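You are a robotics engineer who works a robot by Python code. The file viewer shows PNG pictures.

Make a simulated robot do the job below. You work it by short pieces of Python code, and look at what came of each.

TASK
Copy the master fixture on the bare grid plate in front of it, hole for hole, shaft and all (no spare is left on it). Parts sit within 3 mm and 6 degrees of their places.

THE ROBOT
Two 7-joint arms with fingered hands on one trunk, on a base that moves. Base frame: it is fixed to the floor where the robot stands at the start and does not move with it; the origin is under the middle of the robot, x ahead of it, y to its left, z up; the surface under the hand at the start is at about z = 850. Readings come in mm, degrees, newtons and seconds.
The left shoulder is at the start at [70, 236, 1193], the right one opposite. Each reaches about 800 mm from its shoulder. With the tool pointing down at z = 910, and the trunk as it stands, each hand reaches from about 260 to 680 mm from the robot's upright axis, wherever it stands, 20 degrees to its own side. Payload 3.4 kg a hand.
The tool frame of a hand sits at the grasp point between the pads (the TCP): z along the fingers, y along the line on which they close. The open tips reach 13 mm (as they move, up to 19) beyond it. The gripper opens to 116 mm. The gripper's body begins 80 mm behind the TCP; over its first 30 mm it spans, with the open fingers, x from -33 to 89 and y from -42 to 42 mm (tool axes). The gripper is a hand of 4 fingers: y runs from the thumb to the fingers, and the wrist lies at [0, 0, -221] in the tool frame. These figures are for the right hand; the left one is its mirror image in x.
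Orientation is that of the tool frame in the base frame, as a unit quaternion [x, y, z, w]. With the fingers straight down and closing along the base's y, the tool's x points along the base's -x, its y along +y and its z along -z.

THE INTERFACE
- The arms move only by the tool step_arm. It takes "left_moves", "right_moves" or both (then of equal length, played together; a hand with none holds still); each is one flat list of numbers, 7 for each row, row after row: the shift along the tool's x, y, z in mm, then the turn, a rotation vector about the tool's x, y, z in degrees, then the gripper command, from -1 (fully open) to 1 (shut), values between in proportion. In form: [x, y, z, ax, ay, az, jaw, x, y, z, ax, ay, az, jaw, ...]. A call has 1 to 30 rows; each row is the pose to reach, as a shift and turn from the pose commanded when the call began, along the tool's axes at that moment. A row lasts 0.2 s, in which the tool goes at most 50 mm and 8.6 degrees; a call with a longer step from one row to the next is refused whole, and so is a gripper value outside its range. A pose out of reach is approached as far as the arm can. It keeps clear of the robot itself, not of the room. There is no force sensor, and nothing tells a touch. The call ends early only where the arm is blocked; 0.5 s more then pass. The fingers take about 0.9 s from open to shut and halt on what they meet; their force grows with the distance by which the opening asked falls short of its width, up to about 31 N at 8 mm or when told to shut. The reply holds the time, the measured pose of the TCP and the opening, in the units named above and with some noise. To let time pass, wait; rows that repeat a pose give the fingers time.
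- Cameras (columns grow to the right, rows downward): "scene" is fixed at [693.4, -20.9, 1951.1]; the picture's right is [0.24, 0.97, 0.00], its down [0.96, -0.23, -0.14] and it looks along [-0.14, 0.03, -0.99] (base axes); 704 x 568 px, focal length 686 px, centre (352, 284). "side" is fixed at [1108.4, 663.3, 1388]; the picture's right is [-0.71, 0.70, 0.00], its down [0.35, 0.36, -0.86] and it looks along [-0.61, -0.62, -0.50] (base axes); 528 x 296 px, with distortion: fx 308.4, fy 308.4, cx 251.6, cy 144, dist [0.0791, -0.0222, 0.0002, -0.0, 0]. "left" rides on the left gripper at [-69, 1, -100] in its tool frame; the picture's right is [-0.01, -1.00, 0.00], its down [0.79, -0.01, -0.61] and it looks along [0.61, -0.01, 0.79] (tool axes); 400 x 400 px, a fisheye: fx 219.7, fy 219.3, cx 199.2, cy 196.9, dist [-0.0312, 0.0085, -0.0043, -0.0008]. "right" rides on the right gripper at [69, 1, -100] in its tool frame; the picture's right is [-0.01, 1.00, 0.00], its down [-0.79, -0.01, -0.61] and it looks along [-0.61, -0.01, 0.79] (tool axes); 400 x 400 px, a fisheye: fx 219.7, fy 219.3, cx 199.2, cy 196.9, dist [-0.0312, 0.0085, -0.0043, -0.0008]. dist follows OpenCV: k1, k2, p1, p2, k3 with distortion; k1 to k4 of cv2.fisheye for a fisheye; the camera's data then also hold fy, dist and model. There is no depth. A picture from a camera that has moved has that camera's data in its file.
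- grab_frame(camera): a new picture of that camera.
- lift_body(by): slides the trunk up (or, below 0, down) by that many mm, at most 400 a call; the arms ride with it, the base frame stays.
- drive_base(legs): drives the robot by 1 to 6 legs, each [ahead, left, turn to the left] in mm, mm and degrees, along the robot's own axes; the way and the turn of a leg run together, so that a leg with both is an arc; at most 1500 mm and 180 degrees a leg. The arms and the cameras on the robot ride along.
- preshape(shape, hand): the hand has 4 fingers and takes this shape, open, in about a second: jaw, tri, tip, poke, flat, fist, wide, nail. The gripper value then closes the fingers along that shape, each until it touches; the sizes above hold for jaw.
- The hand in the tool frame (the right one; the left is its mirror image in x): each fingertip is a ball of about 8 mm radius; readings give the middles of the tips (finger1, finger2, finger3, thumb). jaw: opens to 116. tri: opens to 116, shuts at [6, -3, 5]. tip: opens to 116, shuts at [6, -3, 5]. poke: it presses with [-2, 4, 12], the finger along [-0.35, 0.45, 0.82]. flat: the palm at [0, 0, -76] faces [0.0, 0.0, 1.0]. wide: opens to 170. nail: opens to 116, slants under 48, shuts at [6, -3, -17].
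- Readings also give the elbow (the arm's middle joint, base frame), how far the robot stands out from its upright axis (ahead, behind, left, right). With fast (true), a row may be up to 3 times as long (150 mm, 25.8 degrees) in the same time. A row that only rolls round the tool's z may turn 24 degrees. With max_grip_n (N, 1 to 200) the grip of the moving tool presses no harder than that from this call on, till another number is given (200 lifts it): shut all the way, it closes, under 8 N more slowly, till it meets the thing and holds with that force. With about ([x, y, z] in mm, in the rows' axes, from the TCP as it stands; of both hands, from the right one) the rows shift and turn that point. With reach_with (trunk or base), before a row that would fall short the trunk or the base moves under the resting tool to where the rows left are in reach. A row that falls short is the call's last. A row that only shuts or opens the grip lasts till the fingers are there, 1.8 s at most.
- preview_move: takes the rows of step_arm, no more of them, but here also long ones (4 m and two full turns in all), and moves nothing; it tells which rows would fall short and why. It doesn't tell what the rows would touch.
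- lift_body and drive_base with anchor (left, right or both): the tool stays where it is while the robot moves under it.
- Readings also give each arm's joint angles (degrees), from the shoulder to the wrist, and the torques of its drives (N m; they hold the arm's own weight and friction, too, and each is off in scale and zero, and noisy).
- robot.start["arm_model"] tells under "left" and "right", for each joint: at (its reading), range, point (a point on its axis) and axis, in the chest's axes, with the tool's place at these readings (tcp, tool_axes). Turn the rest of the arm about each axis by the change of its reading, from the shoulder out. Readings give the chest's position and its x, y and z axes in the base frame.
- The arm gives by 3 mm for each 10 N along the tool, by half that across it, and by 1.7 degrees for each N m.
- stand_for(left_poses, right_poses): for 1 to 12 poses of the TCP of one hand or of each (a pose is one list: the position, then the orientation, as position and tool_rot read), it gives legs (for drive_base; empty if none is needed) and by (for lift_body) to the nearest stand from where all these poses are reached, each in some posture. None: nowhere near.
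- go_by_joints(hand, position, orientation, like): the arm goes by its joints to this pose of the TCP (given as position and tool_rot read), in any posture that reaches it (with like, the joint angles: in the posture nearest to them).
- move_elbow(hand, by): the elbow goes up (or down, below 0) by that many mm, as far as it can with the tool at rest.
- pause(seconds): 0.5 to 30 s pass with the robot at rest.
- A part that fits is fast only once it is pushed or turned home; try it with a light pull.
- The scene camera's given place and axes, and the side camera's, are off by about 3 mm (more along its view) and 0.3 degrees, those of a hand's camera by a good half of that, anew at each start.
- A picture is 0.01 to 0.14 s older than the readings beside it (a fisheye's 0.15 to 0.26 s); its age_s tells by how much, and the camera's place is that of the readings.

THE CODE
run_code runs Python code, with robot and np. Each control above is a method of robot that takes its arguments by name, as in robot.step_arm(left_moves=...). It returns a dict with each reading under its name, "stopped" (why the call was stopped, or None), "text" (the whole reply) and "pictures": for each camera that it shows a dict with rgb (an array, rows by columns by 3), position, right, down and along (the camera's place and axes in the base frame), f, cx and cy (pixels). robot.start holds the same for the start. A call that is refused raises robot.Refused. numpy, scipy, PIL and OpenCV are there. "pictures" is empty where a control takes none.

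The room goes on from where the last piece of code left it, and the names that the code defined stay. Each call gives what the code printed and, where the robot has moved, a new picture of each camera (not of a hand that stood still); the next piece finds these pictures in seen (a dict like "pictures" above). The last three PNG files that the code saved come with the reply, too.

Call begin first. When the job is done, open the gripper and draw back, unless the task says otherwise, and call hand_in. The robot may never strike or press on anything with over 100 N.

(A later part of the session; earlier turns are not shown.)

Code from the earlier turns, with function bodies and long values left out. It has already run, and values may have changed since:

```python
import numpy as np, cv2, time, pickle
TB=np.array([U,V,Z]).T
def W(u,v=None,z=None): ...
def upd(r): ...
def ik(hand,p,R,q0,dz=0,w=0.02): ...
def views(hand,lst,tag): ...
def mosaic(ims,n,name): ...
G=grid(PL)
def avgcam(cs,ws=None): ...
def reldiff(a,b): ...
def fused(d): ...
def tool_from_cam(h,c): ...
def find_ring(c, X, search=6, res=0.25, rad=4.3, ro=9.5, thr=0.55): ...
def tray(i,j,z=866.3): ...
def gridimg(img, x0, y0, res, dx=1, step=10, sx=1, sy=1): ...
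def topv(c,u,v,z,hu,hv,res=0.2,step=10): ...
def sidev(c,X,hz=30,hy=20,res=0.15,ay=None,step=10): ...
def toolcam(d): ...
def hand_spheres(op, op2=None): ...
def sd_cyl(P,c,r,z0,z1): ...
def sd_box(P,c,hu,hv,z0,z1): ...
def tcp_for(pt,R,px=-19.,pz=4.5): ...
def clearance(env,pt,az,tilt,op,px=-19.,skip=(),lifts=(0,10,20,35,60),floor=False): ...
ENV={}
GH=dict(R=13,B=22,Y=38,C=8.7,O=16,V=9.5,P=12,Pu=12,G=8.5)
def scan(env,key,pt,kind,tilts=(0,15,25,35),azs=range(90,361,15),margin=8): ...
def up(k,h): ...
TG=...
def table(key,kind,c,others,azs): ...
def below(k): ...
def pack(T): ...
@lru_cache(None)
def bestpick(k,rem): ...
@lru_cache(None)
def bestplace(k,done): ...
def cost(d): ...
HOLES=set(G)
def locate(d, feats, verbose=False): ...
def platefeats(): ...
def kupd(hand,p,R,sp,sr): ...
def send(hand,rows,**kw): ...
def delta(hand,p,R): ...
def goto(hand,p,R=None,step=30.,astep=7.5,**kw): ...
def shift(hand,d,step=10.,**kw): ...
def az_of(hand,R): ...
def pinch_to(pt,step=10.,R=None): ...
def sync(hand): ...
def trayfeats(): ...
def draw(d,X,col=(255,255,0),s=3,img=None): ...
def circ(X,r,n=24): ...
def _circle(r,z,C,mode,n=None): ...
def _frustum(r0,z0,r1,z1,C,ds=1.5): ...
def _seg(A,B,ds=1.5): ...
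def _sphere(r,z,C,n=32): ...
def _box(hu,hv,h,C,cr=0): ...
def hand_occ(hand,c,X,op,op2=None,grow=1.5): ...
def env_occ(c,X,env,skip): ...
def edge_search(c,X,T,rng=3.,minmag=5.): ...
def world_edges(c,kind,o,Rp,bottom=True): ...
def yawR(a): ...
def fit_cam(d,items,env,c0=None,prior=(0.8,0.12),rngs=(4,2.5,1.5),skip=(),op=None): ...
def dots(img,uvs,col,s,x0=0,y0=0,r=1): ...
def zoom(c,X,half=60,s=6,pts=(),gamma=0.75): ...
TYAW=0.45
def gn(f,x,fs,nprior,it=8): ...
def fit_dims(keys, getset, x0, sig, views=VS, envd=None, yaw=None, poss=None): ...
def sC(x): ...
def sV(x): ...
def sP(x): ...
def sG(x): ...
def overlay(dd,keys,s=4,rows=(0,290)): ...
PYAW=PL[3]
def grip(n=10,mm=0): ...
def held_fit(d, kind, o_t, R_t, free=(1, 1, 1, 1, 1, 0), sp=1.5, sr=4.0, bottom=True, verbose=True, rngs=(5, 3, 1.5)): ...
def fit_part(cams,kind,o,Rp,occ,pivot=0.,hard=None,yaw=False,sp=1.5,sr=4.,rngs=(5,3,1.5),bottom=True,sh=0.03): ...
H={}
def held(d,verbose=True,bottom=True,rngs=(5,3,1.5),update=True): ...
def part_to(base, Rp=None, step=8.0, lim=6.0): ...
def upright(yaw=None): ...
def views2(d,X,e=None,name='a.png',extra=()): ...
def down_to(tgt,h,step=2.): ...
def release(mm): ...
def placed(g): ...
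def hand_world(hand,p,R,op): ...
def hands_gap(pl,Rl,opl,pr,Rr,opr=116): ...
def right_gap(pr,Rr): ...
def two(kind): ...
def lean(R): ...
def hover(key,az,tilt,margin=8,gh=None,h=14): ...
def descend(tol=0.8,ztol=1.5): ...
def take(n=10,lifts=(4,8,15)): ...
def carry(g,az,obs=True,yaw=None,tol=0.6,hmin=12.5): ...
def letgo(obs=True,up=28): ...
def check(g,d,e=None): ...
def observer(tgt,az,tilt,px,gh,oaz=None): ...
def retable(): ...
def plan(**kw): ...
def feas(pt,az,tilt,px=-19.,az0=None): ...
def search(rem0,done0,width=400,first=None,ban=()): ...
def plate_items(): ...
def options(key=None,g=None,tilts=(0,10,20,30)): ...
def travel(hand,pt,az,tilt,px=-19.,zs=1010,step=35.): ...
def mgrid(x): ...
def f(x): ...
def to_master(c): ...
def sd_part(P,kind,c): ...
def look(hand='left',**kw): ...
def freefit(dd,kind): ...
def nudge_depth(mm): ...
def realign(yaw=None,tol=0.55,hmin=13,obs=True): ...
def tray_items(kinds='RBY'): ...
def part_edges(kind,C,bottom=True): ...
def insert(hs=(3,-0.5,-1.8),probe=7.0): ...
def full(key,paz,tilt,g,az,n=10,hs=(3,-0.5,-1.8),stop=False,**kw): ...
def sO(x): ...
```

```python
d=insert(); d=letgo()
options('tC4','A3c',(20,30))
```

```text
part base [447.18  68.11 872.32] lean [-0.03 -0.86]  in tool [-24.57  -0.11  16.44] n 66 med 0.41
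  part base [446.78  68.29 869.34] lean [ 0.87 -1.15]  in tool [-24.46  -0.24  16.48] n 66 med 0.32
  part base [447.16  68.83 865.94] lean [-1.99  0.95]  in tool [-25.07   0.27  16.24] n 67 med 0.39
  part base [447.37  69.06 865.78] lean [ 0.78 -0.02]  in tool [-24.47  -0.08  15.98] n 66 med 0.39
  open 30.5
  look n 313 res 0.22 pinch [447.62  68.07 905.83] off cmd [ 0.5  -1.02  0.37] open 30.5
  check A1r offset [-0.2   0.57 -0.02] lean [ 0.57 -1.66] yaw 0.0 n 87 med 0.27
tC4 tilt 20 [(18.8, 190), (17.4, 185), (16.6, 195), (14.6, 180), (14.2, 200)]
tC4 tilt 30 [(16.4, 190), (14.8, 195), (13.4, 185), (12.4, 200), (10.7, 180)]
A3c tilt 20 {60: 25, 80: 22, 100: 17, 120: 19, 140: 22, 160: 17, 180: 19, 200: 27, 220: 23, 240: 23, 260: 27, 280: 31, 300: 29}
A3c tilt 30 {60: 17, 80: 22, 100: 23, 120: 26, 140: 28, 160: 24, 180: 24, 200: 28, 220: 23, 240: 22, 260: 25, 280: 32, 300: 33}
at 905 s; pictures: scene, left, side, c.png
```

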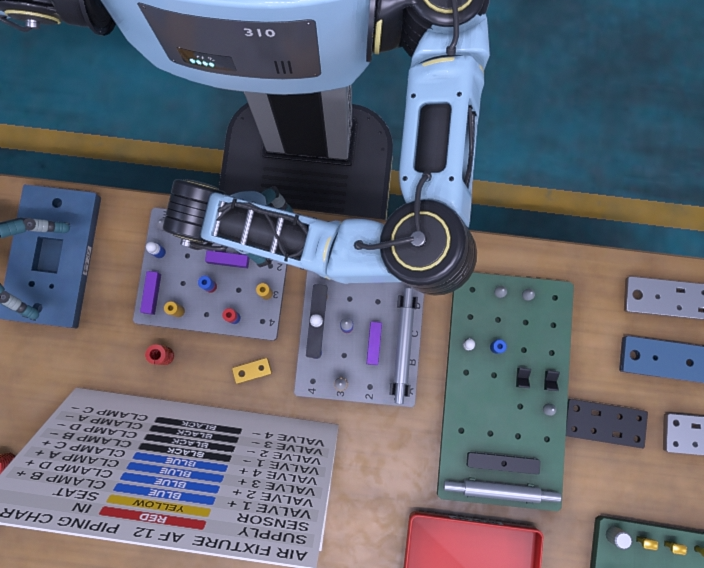

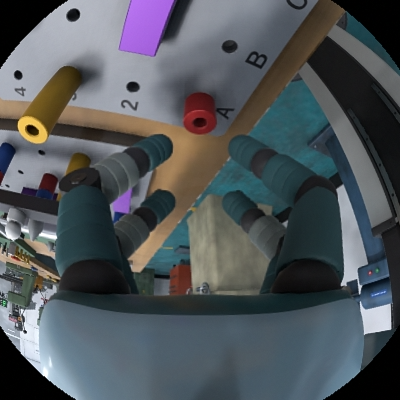

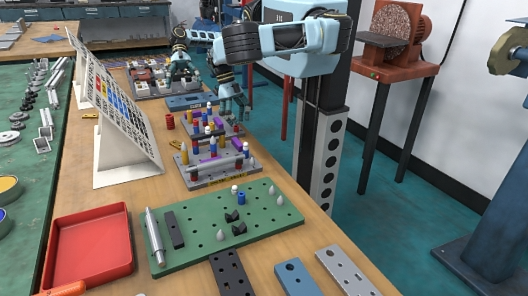

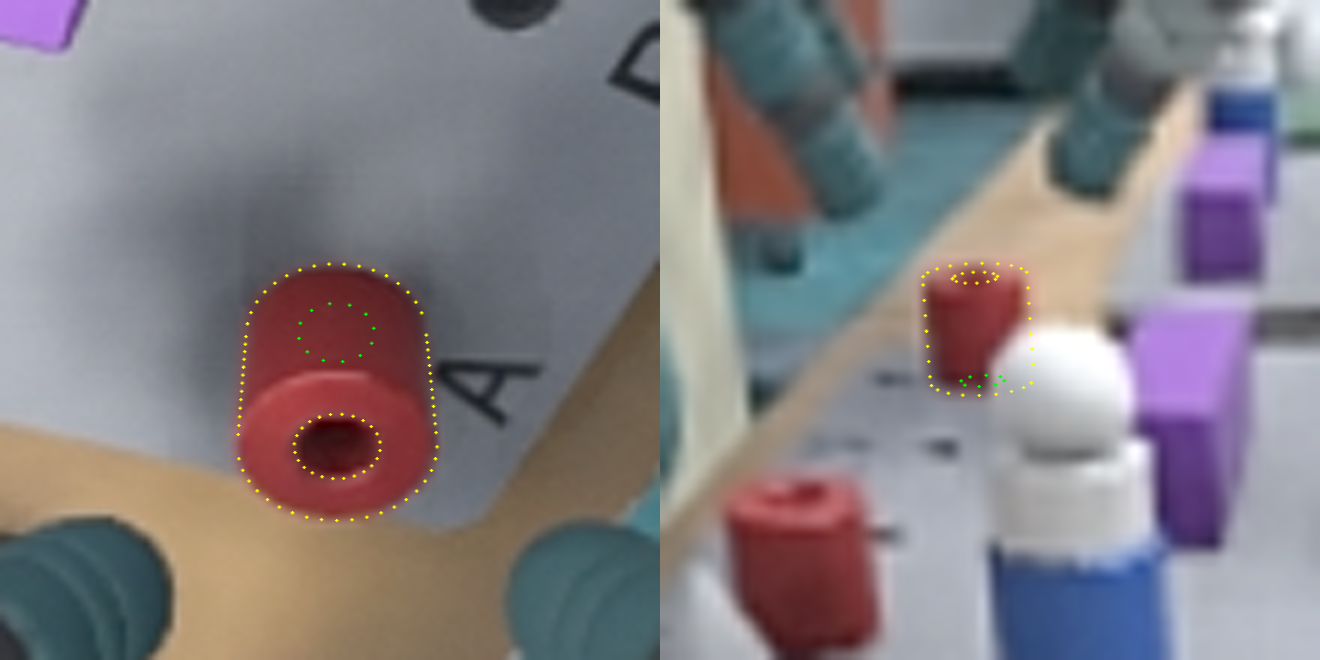

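```python
GH['C']=9.7
d=full('tC4',190,22,'A3c',200,stop=True)
```

```text
hover tC4 clearance (np.float64(18.52760514819991), 'tV3') gp [670.2  527.14 876.  ]
  look n 410 res 0.19 pinch [673.64 526.66 940.03] off cmd [ 2.22 -0.6   1.24] open 24.4
  look n 421 res 0.21 pinch [669.47 526.92 911.46] off cmd [-0.73 -0.22 -0.85] open 24.4
  look n 394 res 0.23 pinch [670.53 526.83 902.73] off cmd [ 0.34 -0.32 -0.58] open 24.4
  look n 382 res 0.27 pinch [668.79 527.44 878.09] off cmd [-1.42  0.32 -0.9 ] open 24.4
  look n 377 res 0.29 pinch [669.67 527.17 876.42] off cmd [-0.53  0.06  0.42] open 25.0
  part base [671.26 527.39 866.1 ] lean [-6.45 -0.54]  in tool [-21.38   0.11  14.67] n 52 med 0.16
  grip open 7.8 [[-19.1, 16.1, 3.3], [19.3, 3.6, 4.0], [19.3, -6.9, 4.2], [-19.2, -12.8, 3.1]]
  look n 351 res 0.28 pinch [669.3  527.3  876.08] off cmd [-0.75  0.19 -0.04] open 7.8
  part base [670.28 526.64 867.19] lean [-1.51 -2.83]  in tool [-21.53   0.85  13.06] n 34 med 0.18
  look n 359 res 0.25 pinch [669.93 527.31 887.01] off cmd [-0.11  0.18 -1.13] open 8.4
  part base [671.18 526.58 877.53] lean [-2.81 -2.97]  in tool [-21.52   0.99  13.69] n 36 med 0.22
  look n 338 res 0.25 pinch [670.39 526.18 902.29] off cmd [ 0.35 -0.94 -0.85] open 8.4
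  part base [671.35 525.39 892.48] lean [-1.11 -2.21]  in tool [-21.91   0.99  13.9 ] n 36 med 0.21
carry A3c clearance (np.float64(28.306353136388395), 'pB4r') tgt [537.43  67.19 916.  ]
  gap between hands 220
  look n 673 res 0.18 pinch [537.29  65.98 967.18] off cmd [-0.16 -1.2   1.5 ] open 7.9
  part base [538.55  65.7  957.99] lean [-3.25 -0.7 ]  in tool [-21.43   0.71  13.43] n 38 med 0.11
  look n 651 res 0.19 pinch [535.72  68.27 947.32] off cmd [-0.99  0.68  0.1 ] open 7.9
  part base [536.6   67.93 937.82] lean [-0.5  -1.04]  in tool [-21.39   0.72  13.71] n 37 med 0.14
  look n 598 res 0.20 pinch [535.4   66.14 938.6 ] off cmd [-1.16 -1.42  0.62] open 7.9
  part base [536.13  65.67 929.05] lean [ 0.44 -0.29]  in tool [-21.59   0.81  13.7 ] n 39 med 0.14
  look n 581 res 0.20 pinch [537.03  67.9  937.42] off cmd [ 0.32  0.22 -0.64] open 7.9
  part base [537.9   67.56 927.97] lean [-0.48 -0.94]  in tool [-21.37   0.73  13.67] n 39 med 0.13
  look n 587 res 0.20 pinch [535.88  67.46 937.58] off cmd [-0.68 -0.08 -0.36] open 7.9
  part base [536.76  67.13 928.13] lean [-0.53 -0.94]  in tool [-21.37   0.72  13.67] n 38 med 0.13
  tip error [-0.59  0.08  3.13]
at 944 s; pictures: scene, left, side, a.png, b.png
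```

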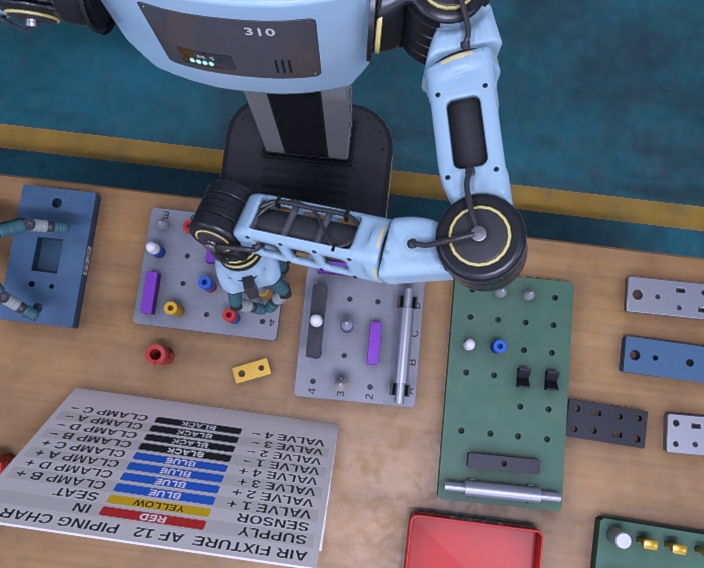

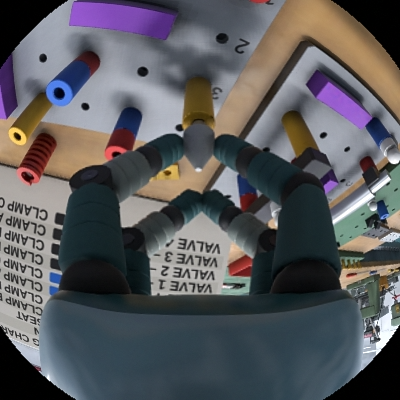

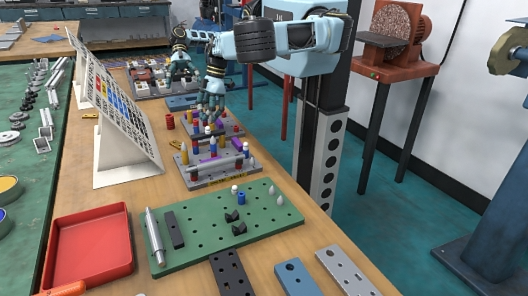

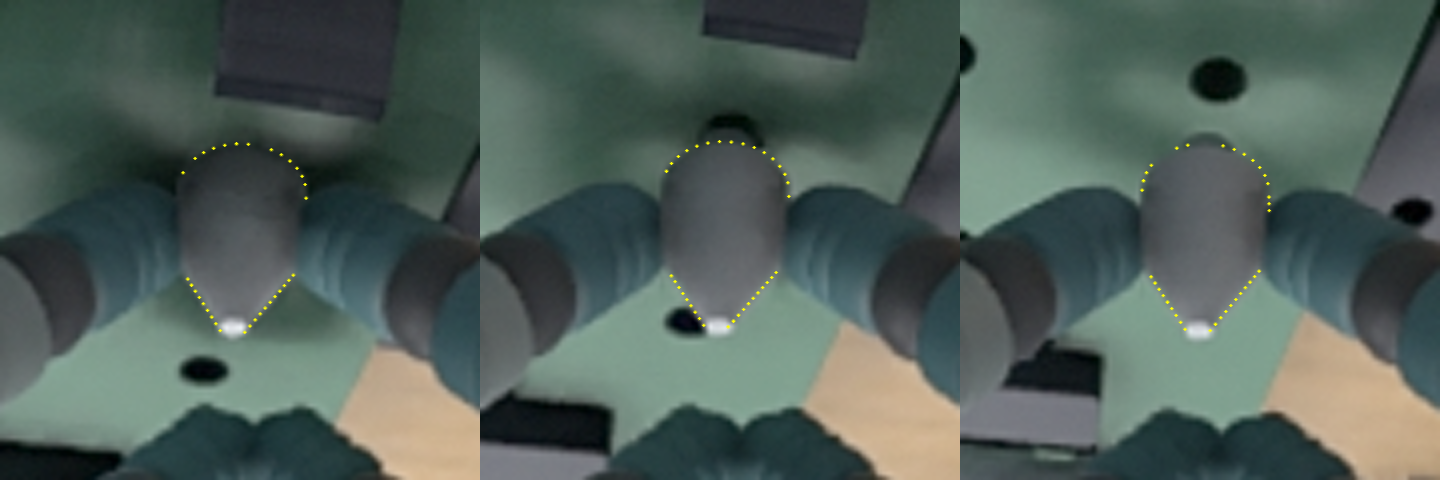

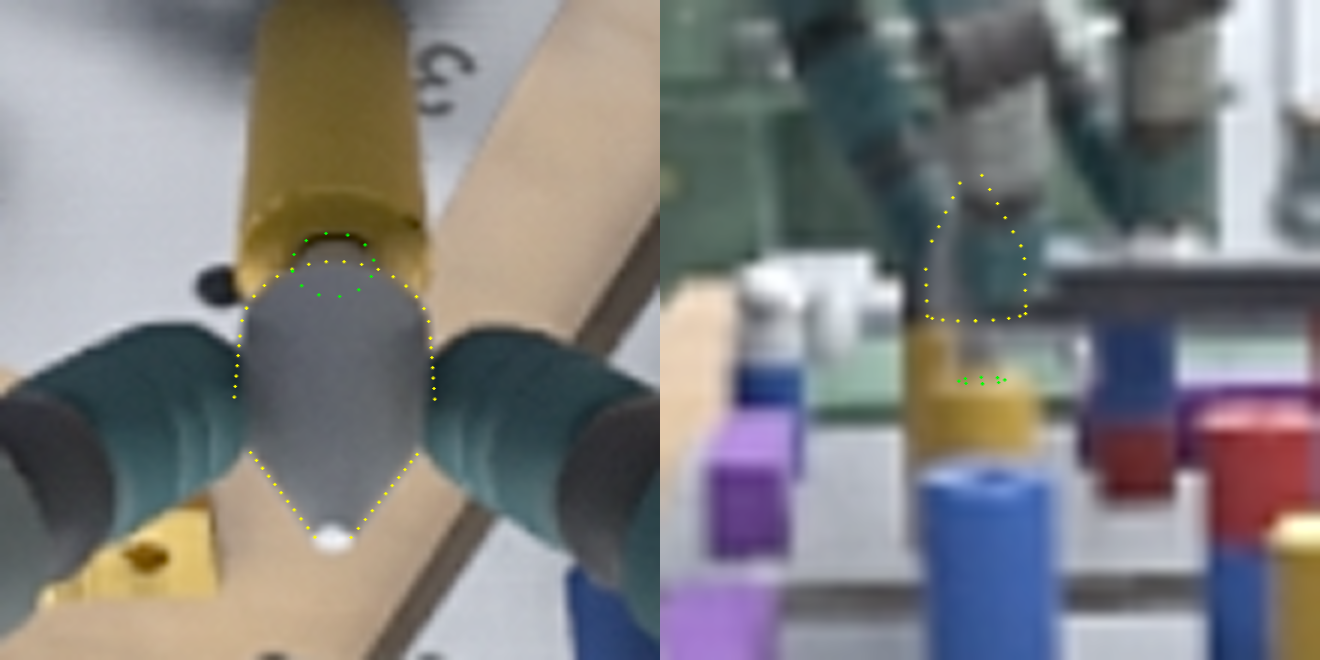

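```python
H['tgt']=H['tgt']+[0.2,0,0]
d=realign(tol=0.4)
```

```text
look n 626 res 0.19 pinch [536.58  68.08 942.98] off cmd [-0.23  0.37  0.5 ] open 7.9
  part base [537.3   67.61 933.53] lean [ 0.47 -0.11]  in tool [-21.42   0.73  13.65] n 37 med 0.13
  look n 590 res 0.19 pinch [536.5   67.95 938.9 ] off cmd [-0.36  0.21  0.44] open 7.9
  part base [537.25  67.52 929.47] lean [ 0.31 -0.28]  in tool [-21.38   0.71  13.64] n 38 med 0.13
  look n 589 res 0.18 pinch [536.28  67.72 938.7 ] off cmd [-0.59  0.02  0.28] open 7.9
  part base [537.05  67.31 929.25] lean [ 0.16 -0.4 ]  in tool [-21.37   0.7   13.67] n 38 med 0.13
  look n 585 res 0.19 pinch [536.76  68.5  937.6 ] off cmd [-0.09  0.86 -0.85] open 7.9
  part base [537.49  68.07 928.13] lean [ 0.46 -0.26]  in tool [-21.42   0.7   13.67] n 38 med 0.13
  look n 586 res 0.19 pinch [536.59  68.26 937.49] off cmd [-0.31  0.6  -0.98] open 7.9
  part base [537.26  67.77 928.  ] lean [0.83 0.01]  in tool [-21.49   0.74  13.67] n 38 med 0.11
  look n 585 res 0.19 pinch [537.1   68.03 937.97] off cmd [ 0.15  0.32 -0.52] open 7.9
  part base [537.84  67.59 928.49] lean [ 0.45 -0.23]  in tool [-21.42   0.72  13.68] n 38 med 0.14
  look n 579 res 0.18 pinch [537.9   67.87 937.95] off cmd [ 1.    0.21 -0.53] open 7.9
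  part base [538.59  67.39 928.44] lean [ 0.7  -0.06]  in tool [-21.47   0.75  13.68] n 38 med 0.12
  tip error [0.85 0.21 3.45]
at 955 s; pictures: scene, side, b.png
```

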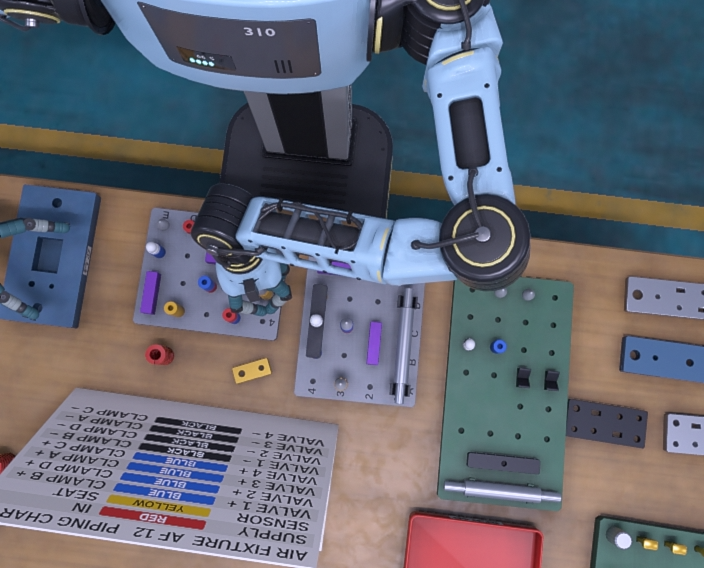

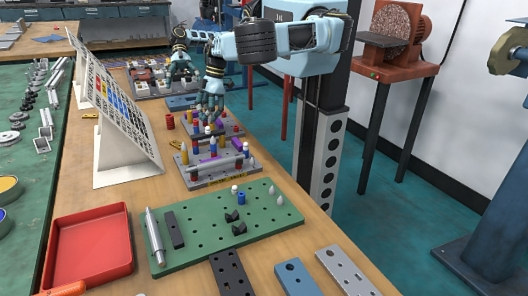

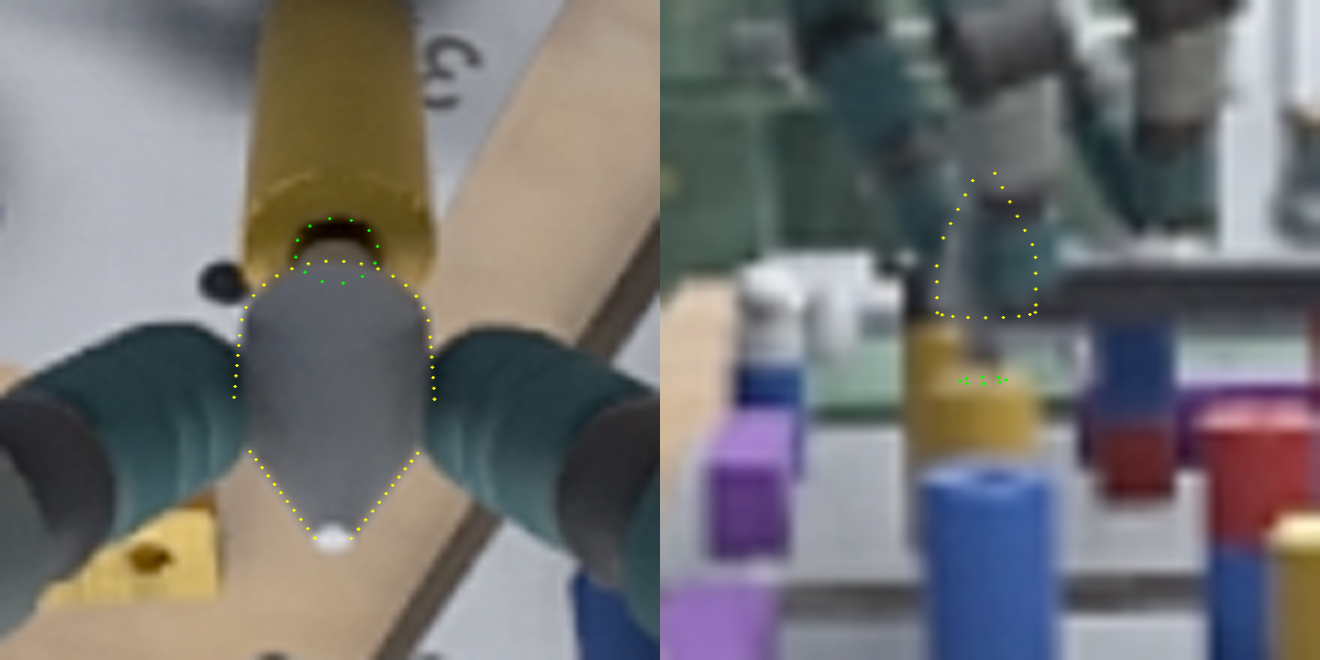

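```python
d=insert((3,-0.3,-1.3)); d=letgo()
kind,c=ENV['tV3']
for t in (0,10,20,30): print(t,clearance(ENV,c+[0,0,11],270.4,t,38,skip=('tV3',)),[clearance(ENV,TG[g][1]+[0,0,11],269.2,t,39,skip=('p'+TG[g][2][0],)) for g in('D1v','A1v')])
print([feas(up('D1',31),269.2,t) for t in (10,15,20)])
```

```text
part base [537.53  67.14 923.03] lean [ 0.34 -0.03]  in tool [-21.4    0.78  13.67] n 39 med 0.16
  part base [537.24  67.52 919.12] lean [ 0.37 -0.11]  in tool [-21.4    0.78  13.66] n 38 med 0.14
  part base [537.53  67.47 916.8 ] lean [-2.43 -1.06]  in tool [-20.77   0.8   13.38] n 39 med 0.18
  part base [537.41  67.78 916.77] lean [-2.97 -0.62]  in tool [-20.6    1.07  13.02] n 38 med 0.15
  open 27.4
  look n 608 res 0.19 pinch [537.17  68.36 951.54] off cmd [ 0.24  0.68 -0.68] open 27.4
  check A3c offset [ 0.48  0.29 -0.  ] lean [-2.55 -1.41] yaw -0.0 n 51 med 0.29
0 (np.float64(28.937070763473002), 'tV2') [(np.float64(4.705676063285109), 'pBC2'), (np.float64(18.541683286781197), 'pA3c')]
10 (np.float64(28.937070763473002), 'tV2') [(np.float64(9.997114514542481), 'pBC2'), (np.float64(18.938247324549113), 'pA3c')]
20 (np.float64(27.96176032135289), 'tV2') [(np.float64(15.766927577499555), 'pBC2'), (np.float64(20.143655049190595), 'pA3c')]
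30 (np.float64(26.438334025663256), 'tV2') [(np.float64(12.822280208499505), 'pE2o'), (np.float64(22.11081195410852), 'pA3c')]
[True, True, True]
at 965 s; pictures: scene, left, side, c.png
```

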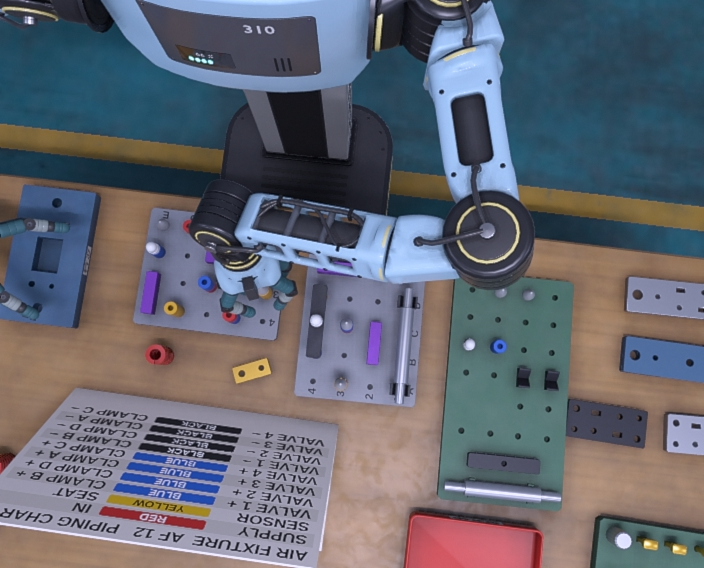

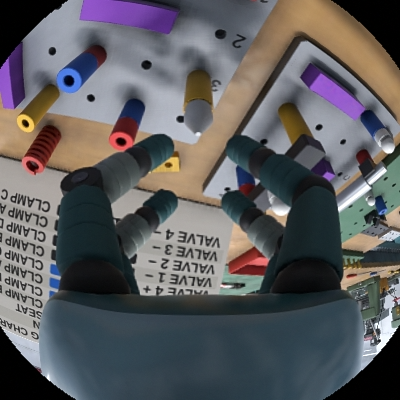

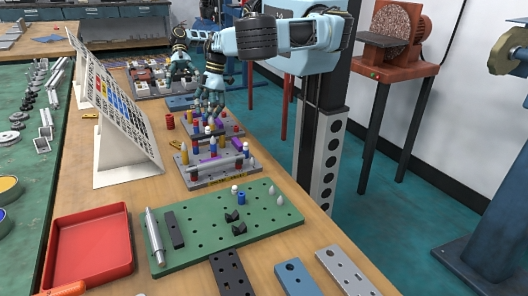

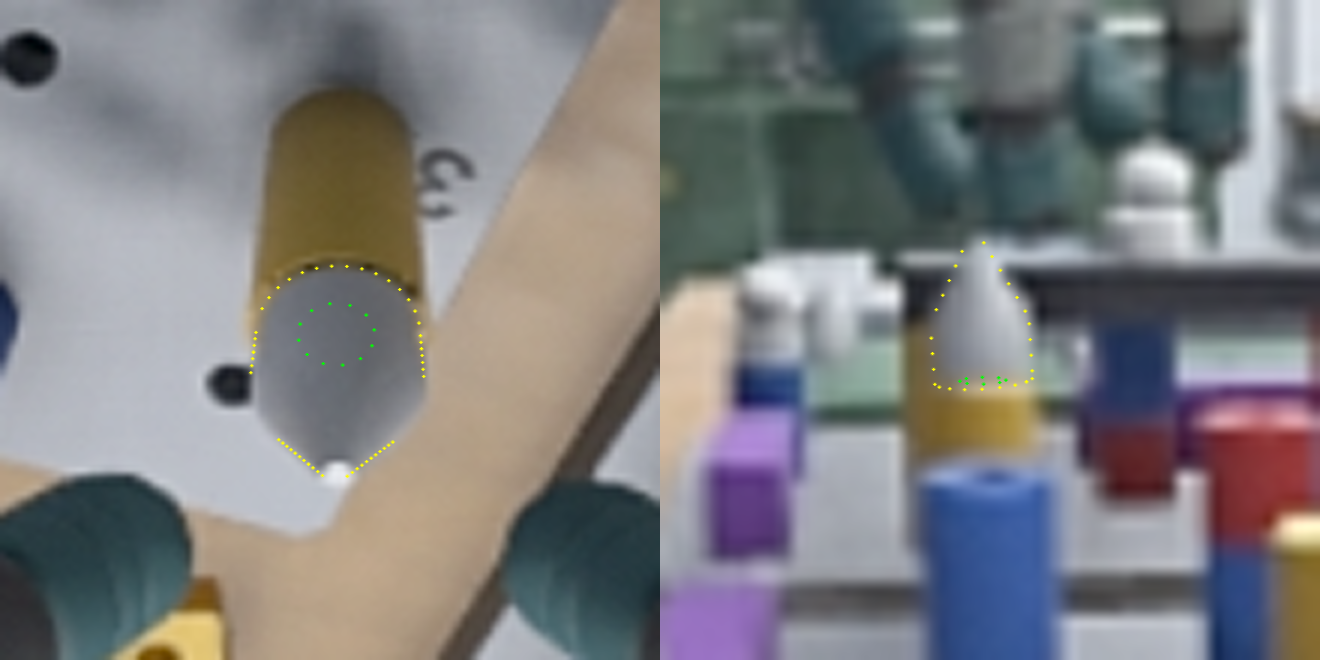

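```python
GH['V']=11.5
d=hover('tV3',270+TYAW,18); d=descend(); d=take(12)
d=carry('D1v',270+PYAW,yaw=PYAW)
```

```text
hover tV3 clearance (np.float64(28.235642372728577), 'tV2') gp [626.2  526.81 877.8 ]
  look n 521 res 0.14 pinch [626.59 524.44 929.93] off cmd [ 0.03 -1.95 -0.98] open 38.6
  look n 503 res 0.15 pinch [625.61 525.68 904.31] off cmd [-0.47 -1.11 -0.03] open 38.6
  look n 472 res 0.19 pinch [624.25 527.74 894.36] off cmd [-1.84  0.95 -0.96] open 38.6
  look n 482 res 0.18 pinch [625.45 526.87 893.81] off cmd [-0.79  0.09 -0.6 ] open 38.6
  look n 457 res 0.21 pinch [626.54 526.83 881.16] off cmd [0.33 0.04 0.33] open 38.6
  look n 445 res 0.20 pinch [626.57 526.88 878.45] off cmd [0.35 0.09 0.62] open 38.6
  part base [626.22 526.99 866.37] lean [ 0.18 -0.84] yaw 0.4 in tool [-22.6   -0.32  16.03] n 109 med 0.19
  grip open 18.4 [[-18.7, 23.0, 4.6], [19.0, 10.2, 5.6], [19.4, -5.5, 5.5], [-17.9, -22.5, 5.6]]
  look n 347 res 0.21 pinch [626.28 527.8  878.15] off cmd [-0.03  0.98  0.19] open 15.2
  part base [626.2  527.85 866.05] lean [-0.61 -0.54] yaw -0.1 in tool [-22.69  -0.05  16.02] n 86 med 0.19
  look n 369 res 0.18 pinch [626.56 526.65 889.35] off cmd [ 0.25 -0.17 -0.62] open 15.4
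  part base [626.84 526.78 877.38] lean [-0.18 -0.97] yaw -0.0 in tool [-22.56   0.31  15.92] n 81 med 0.16
  look n 381 res 0.15 pinch [626.97 527.78 904.35] off cmd [ 0.66  0.96 -0.62] open 15.4
  part base [627.29 527.85 892.42] lean [-0.36 -0.64] yaw 0.1 in tool [-22.61   0.35  15.87] n 88 med 0.12
carry D1v clearance (np.float64(15.34021946336862), 'pBC2') tgt [445.09 -66.37 886.  ]
  gap between hands 58
  look n 633 res 0.18 pinch [442.59 -66.84 937.37] off cmd [-1.79 -1.    0.17] open 15.5
  part base [442.92 -66.76 925.35] lean [-0.46 -0.71] yaw -1.7 in tool [-22.67   0.35  15.95] n 90 med 0.14
  look n 542 res 0.19 pinch [443.3  -67.91 917.54] off cmd [-1.58 -1.67 -2.39] open 15.5
  part base [443.39 -67.83 905.48] lean [-1.1  -0.69] yaw -1.0 in tool [-22.61   0.09  16.  ] n 90 med 0.17
  look n 483 res 0.21 pinch [444.81 -67.34 909.82] off cmd [-0.29 -0.97 -0.67] open 15.5
  part base [444.91 -67.23 897.71] lean [-1.15 -0.81] yaw -1.0 in tool [-22.61   0.1   16.06] n 89 med 0.16
  look n 475 res 0.24 pinch [444.36 -67.68 910.99] off cmd [-0.89 -1.36  0.35] open 15.5
  part base [444.25 -67.77 898.92] lean [-0.21  0.11] yaw -0.9 in tool [-22.6    0.11  16.03] n 87 med 0.17
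  look n 465 res 0.23 pinch [444.   -66.92 910.53] off cmd [-1.25 -0.62 -0.05] open 15.5
  part base [443.84 -66.99 898.46] lean [-0.01  0.03] yaw -0.6 in tool [-22.59   0.05  16.03] n 88 med 0.17
  look n 467 res 0.20 pinch [444.78 -66.35 910.67] off cmd [-0.5  -0.05  0.09] open 15.5
  part base [444.63 -66.43 898.59] lean [-0.02  0.08] yaw -0.7 in tool [-22.6    0.06  16.03] n 90 med 0.17
  tip error [-0.46 -0.08  3.59]
at 1007 s; pictures: scene, left, side, a.png, b.png
```

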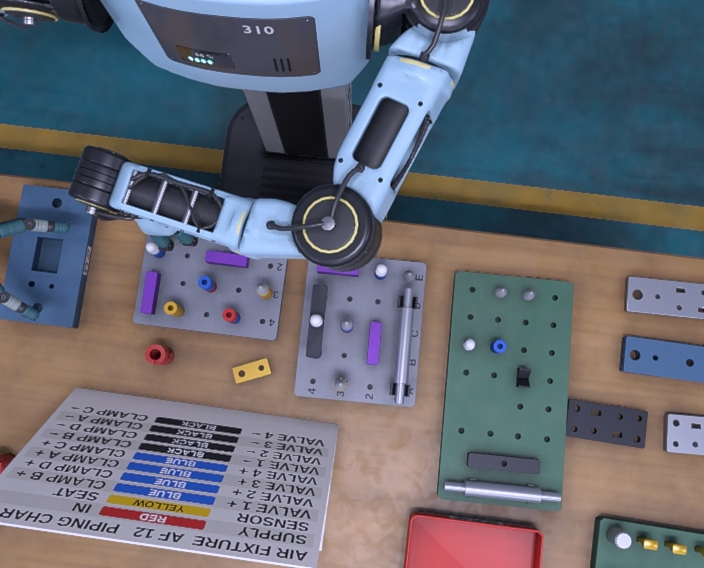

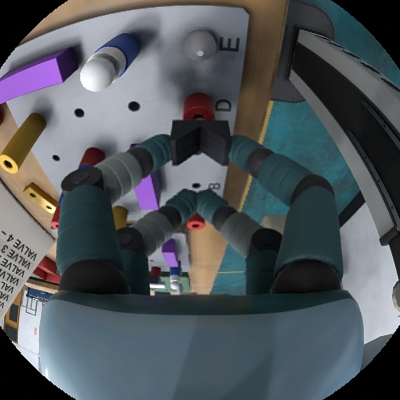

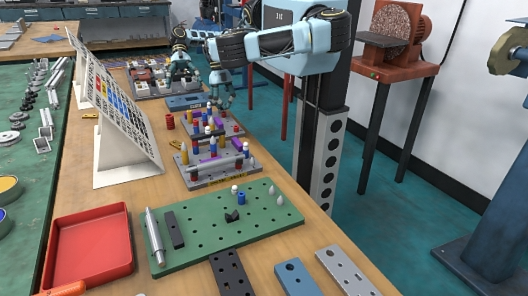

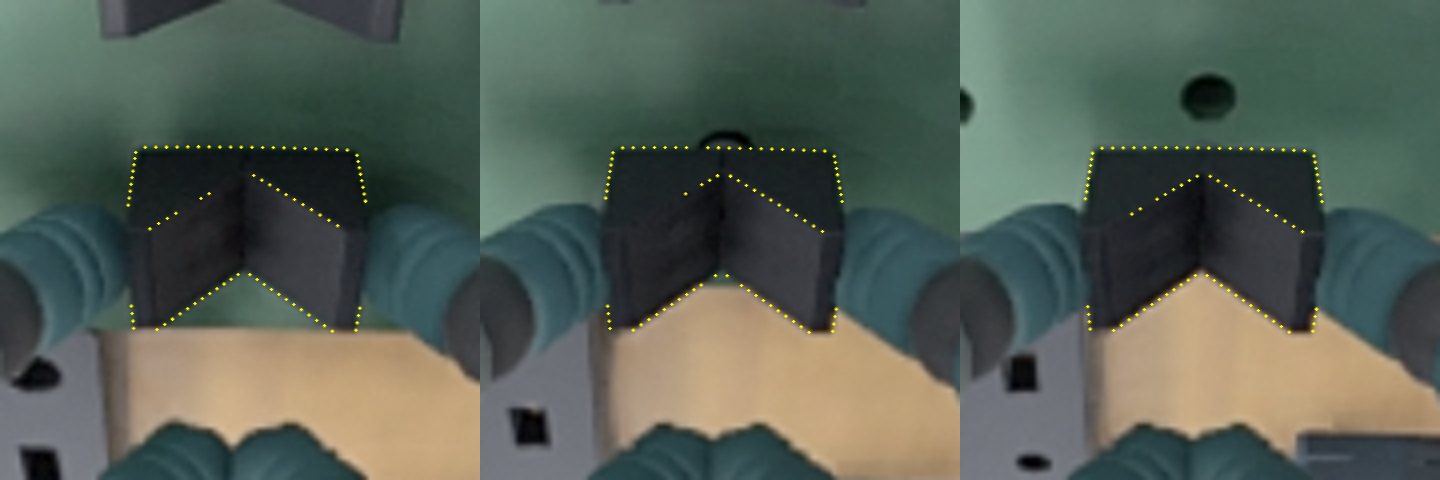

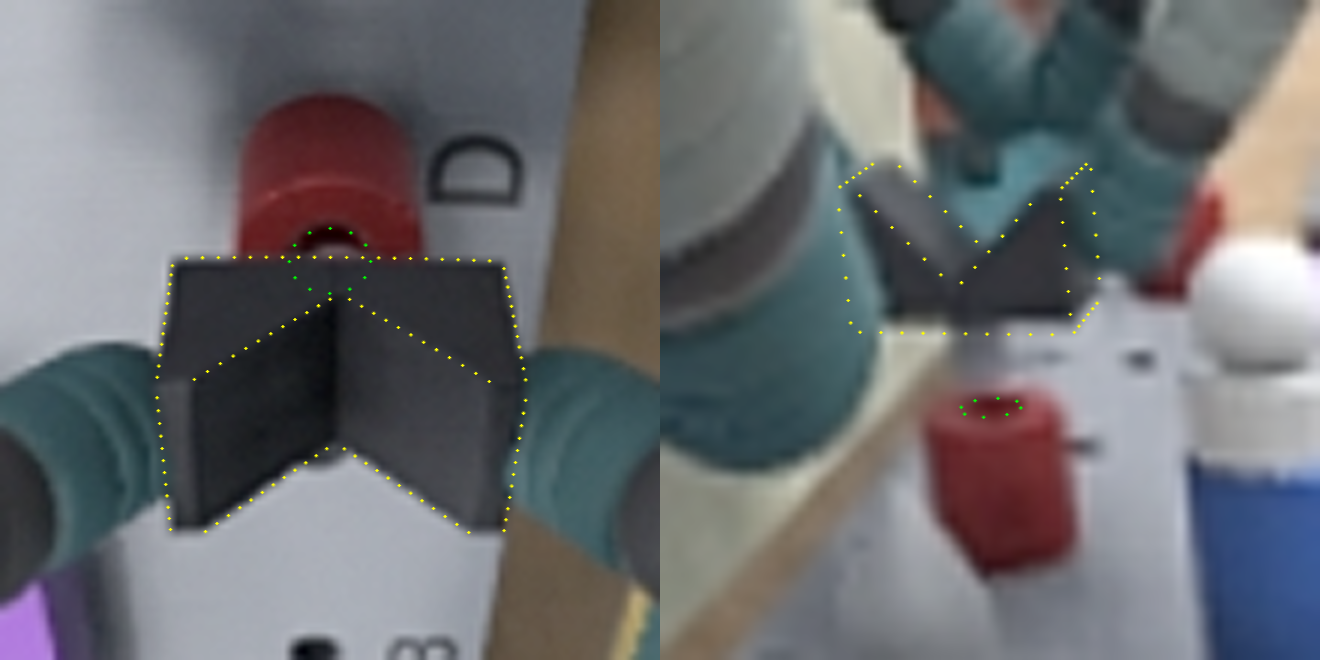

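```python
d=insert(); d=letgo()
```

```text
part base [444.88 -66.27 893.16] lean [-0.19  0.25] yaw -0.8 in tool [-22.61   0.11  15.97] n 89 med 0.18
  part base [444.32 -65.71 888.89] lean [-0.27  0.24] yaw -0.9 in tool [-22.63   0.12  16.06] n 88 med 0.17
  part base [444.87 -65.75 885.11] lean [-0.57 -0.29] yaw -0.8 in tool [-22.51   0.18  16.08] n 87 med 0.16
  part base [444.8  -65.85 885.16] lean [-0.32 -0.47] yaw -0.7 in tool [-22.42   0.2   15.92] n 87 med 0.13
  open 39.4
  look n 537 res 0.20 pinch [444.98 -66.24 924.44] off cmd [-0.27  0.07  0.14] open 39.4
  check D1v offset [-0.55  0.15 -0.03] lean [-0.04 -0.9 ] yaw 0.4 n 111 med 0.23
at 1017 s; pictures: scene, left, side, c.png
```

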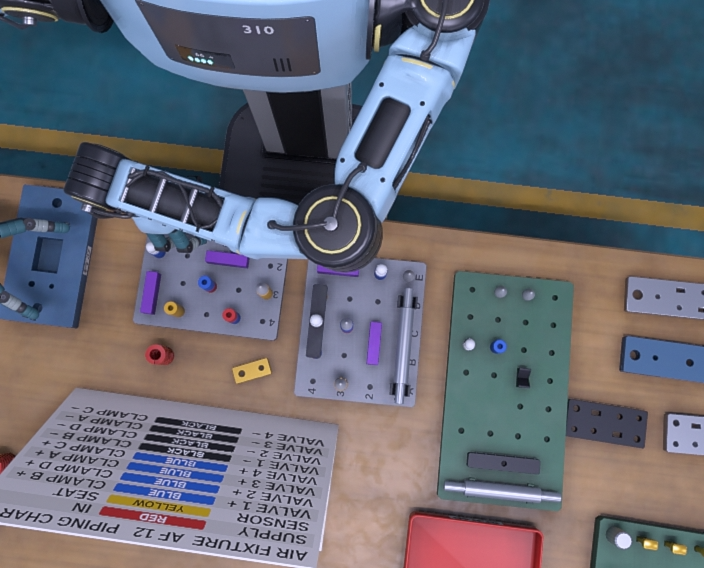

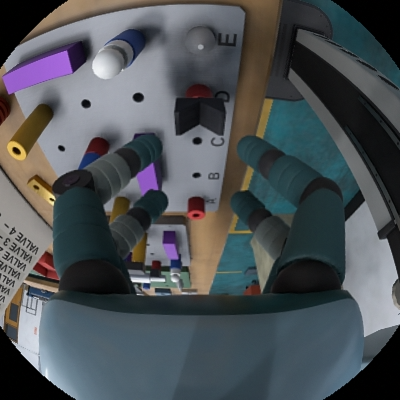

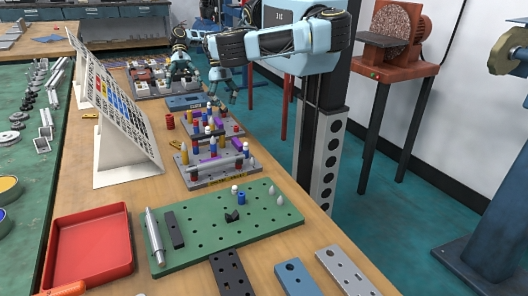

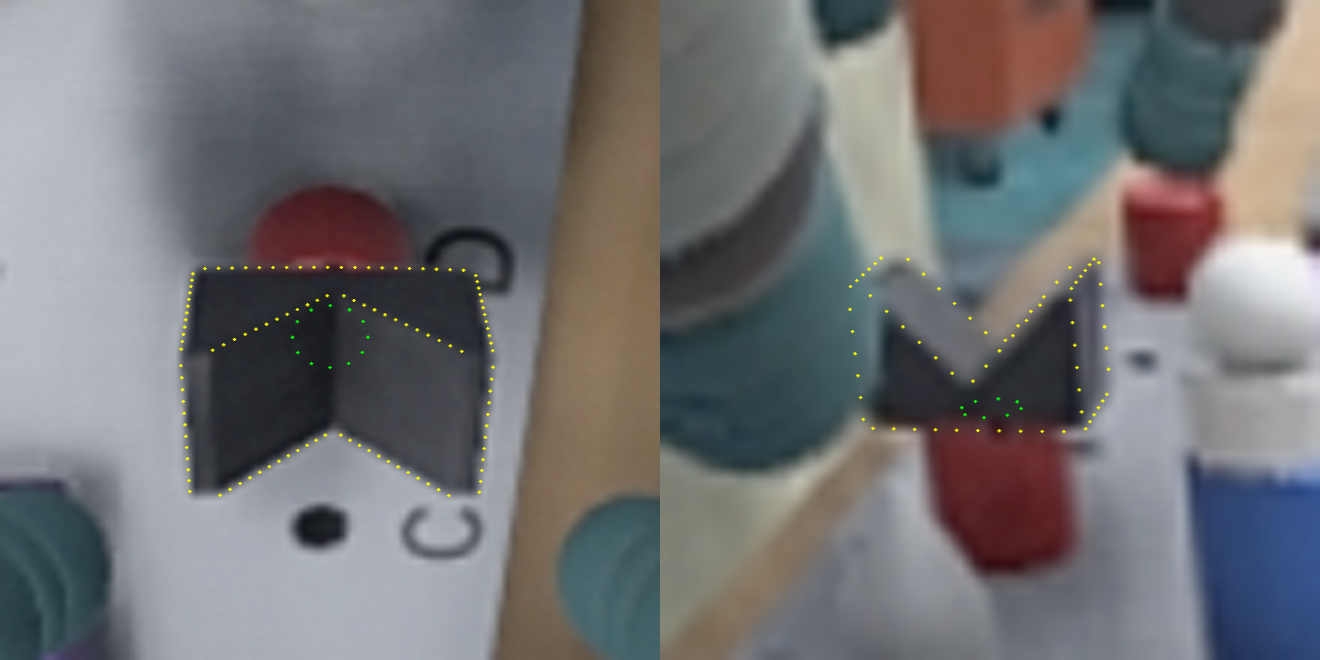

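```python
def plate_items():
    it=[(k,'P' if v[0]=='Pu' else v[0],W(v[1]+PO.get(k,0)),yawR(PYAW-90*(v[0]=='Pu'))) for k,v in ENV.items() if k[0]=='p' and v[0] in ('R','B','Y','P','Pu','V')]
    return it+[(k,'h',G[k],TB) for k in HOLES]
PO={'pD1v':np.array([-0.45,0.1,0]),'pD1r':np.array([-0.35,0.1,0])}
d=hover('tV2',270+TYAW,18); d=descend(); d=take(12)
d=carry('A1v',270+PYAW,yaw=PYAW)
```

```text
hover tV2 clearance (np.float64(16.2853705183827), 'tB1') gp [626.55 482.81 877.8 ]
  look n 625 res 0.16 pinch [624.5  483.29 929.91] off cmd [-0.97  0.75  0.09] open 39.2
  look n 553 res 0.16 pinch [625.99 484.06 903.62] off cmd [-0.46  1.28 -0.73] open 39.2
  look n 523 res 0.18 pinch [627.15 483.29 894.64] off cmd [ 0.52  0.45 -0.6 ] open 39.2
  look n 527 res 0.21 pinch [626.48 482.92 880.62] off cmd [-0.15  0.07 -0.11] open 39.2
  look n 522 res 0.22 pinch [626.44 482.84 877.72] off cmd [-0.19 -0.01 -0.01] open 39.2
  part base [626.44 483.04 866.44] lean [ 0.48 -1.11] yaw 0.7 in tool [-22.34  -0.01  15.28] n 105 med 0.17
  grip open 16.9 [[-18.6, 21.0, 3.9], [19.2, 4.7, 3.4], [18.6, -5.7, 3.9], [-18.6, -19.3, 3.7]]
  look n 405 res 0.19 pinch [626.48 483.02 877.51] off cmd [-0.1   0.16 -0.22] open 16.9
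  part base [627.3  483.1  866.64] lean [-0.02 -0.47] yaw 0.4 in tool [-22.34   0.8   14.84] n 83 med 0.18
  look n 417 res 0.18 pinch [626.96 483.02 889.7 ] off cmd [ 0.38  0.17 -0.03] open 16.9
  part base [627.78 483.12 878.77] lean [-0.23 -0.55] yaw 0.2 in tool [-22.33   0.82  14.9 ] n 84 med 0.14
  look n 440 res 0.15 pinch [626.91 483.37 905.5 ] off cmd [0.33 0.52 0.78] open 16.9
  part base [627.74 483.62 894.62] lean [-0.11 -1.2 ] yaw 0.3 in tool [-22.18   0.81  14.91] n 90 med 0.18
carry A1v clearance (np.float64(20.26699268999425), 'pA3c') tgt [447.3  68.5 886. ]
  gap between hands 184
  look n 374 res 0.16 pinch [446.63  69.56 936.55] off cmd [-0.58  0.51 -0.9 ] open 16.3
  part base [446.93  69.69 925.29] lean [-0.7  -0.61] yaw -2.0 in tool [-22.37   0.29  15.24] n 90 med 0.19
  look n 324 res 0.18 pinch [446.29  68.67 919.79] off cmd [-0.86  0.2   0.51] open 15.9
  part base [446.65  68.68 908.56] lean [-0.41  0.07] yaw -1.1 in tool [-22.34   0.5   15.22] n 91 med 0.24
  look n 282 res 0.19 pinch [446.02  68.78 910.42] off cmd [-0.91  0.33  0.65] open 15.9
  part base [446.36  68.76 899.14] lean [-0.26  0.3 ] yaw -1.0 in tool [-22.37   0.47  15.25] n 90 med 0.21
  look n 277 res 0.18 pinch [447.72  69.86 909.25] off cmd [ 0.76  1.37 -0.54] open 15.9
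  part base [448.06  69.89 897.91] lean [-0.28  0.09] yaw -1.0 in tool [-22.35   0.47  15.33] n 89 med 0.21
  look n 276 res 0.19 pinch [446.38  69.54 909.36] off cmd [-0.58  1.09 -0.49] open 15.9
  part base [446.74  69.55 898.07] lean [-0.34  0.27] yaw -1.0 in tool [-22.36   0.48  15.27] n 91 med 0.22
  look n 281 res 0.19 pinch [447.14  68.54 909.67] off cmd [ 0.2   0.06 -0.12] open 15.9
  part base [447.5   68.53 898.32] lean [-0.36  0.4 ] yaw -1.0 in tool [-22.39   0.48  15.32] n 91 med 0.21
  tip error [ 0.26 -0.03  3.33]
at 1058 s; pictures: scene, left, side, a.png, b.png
```

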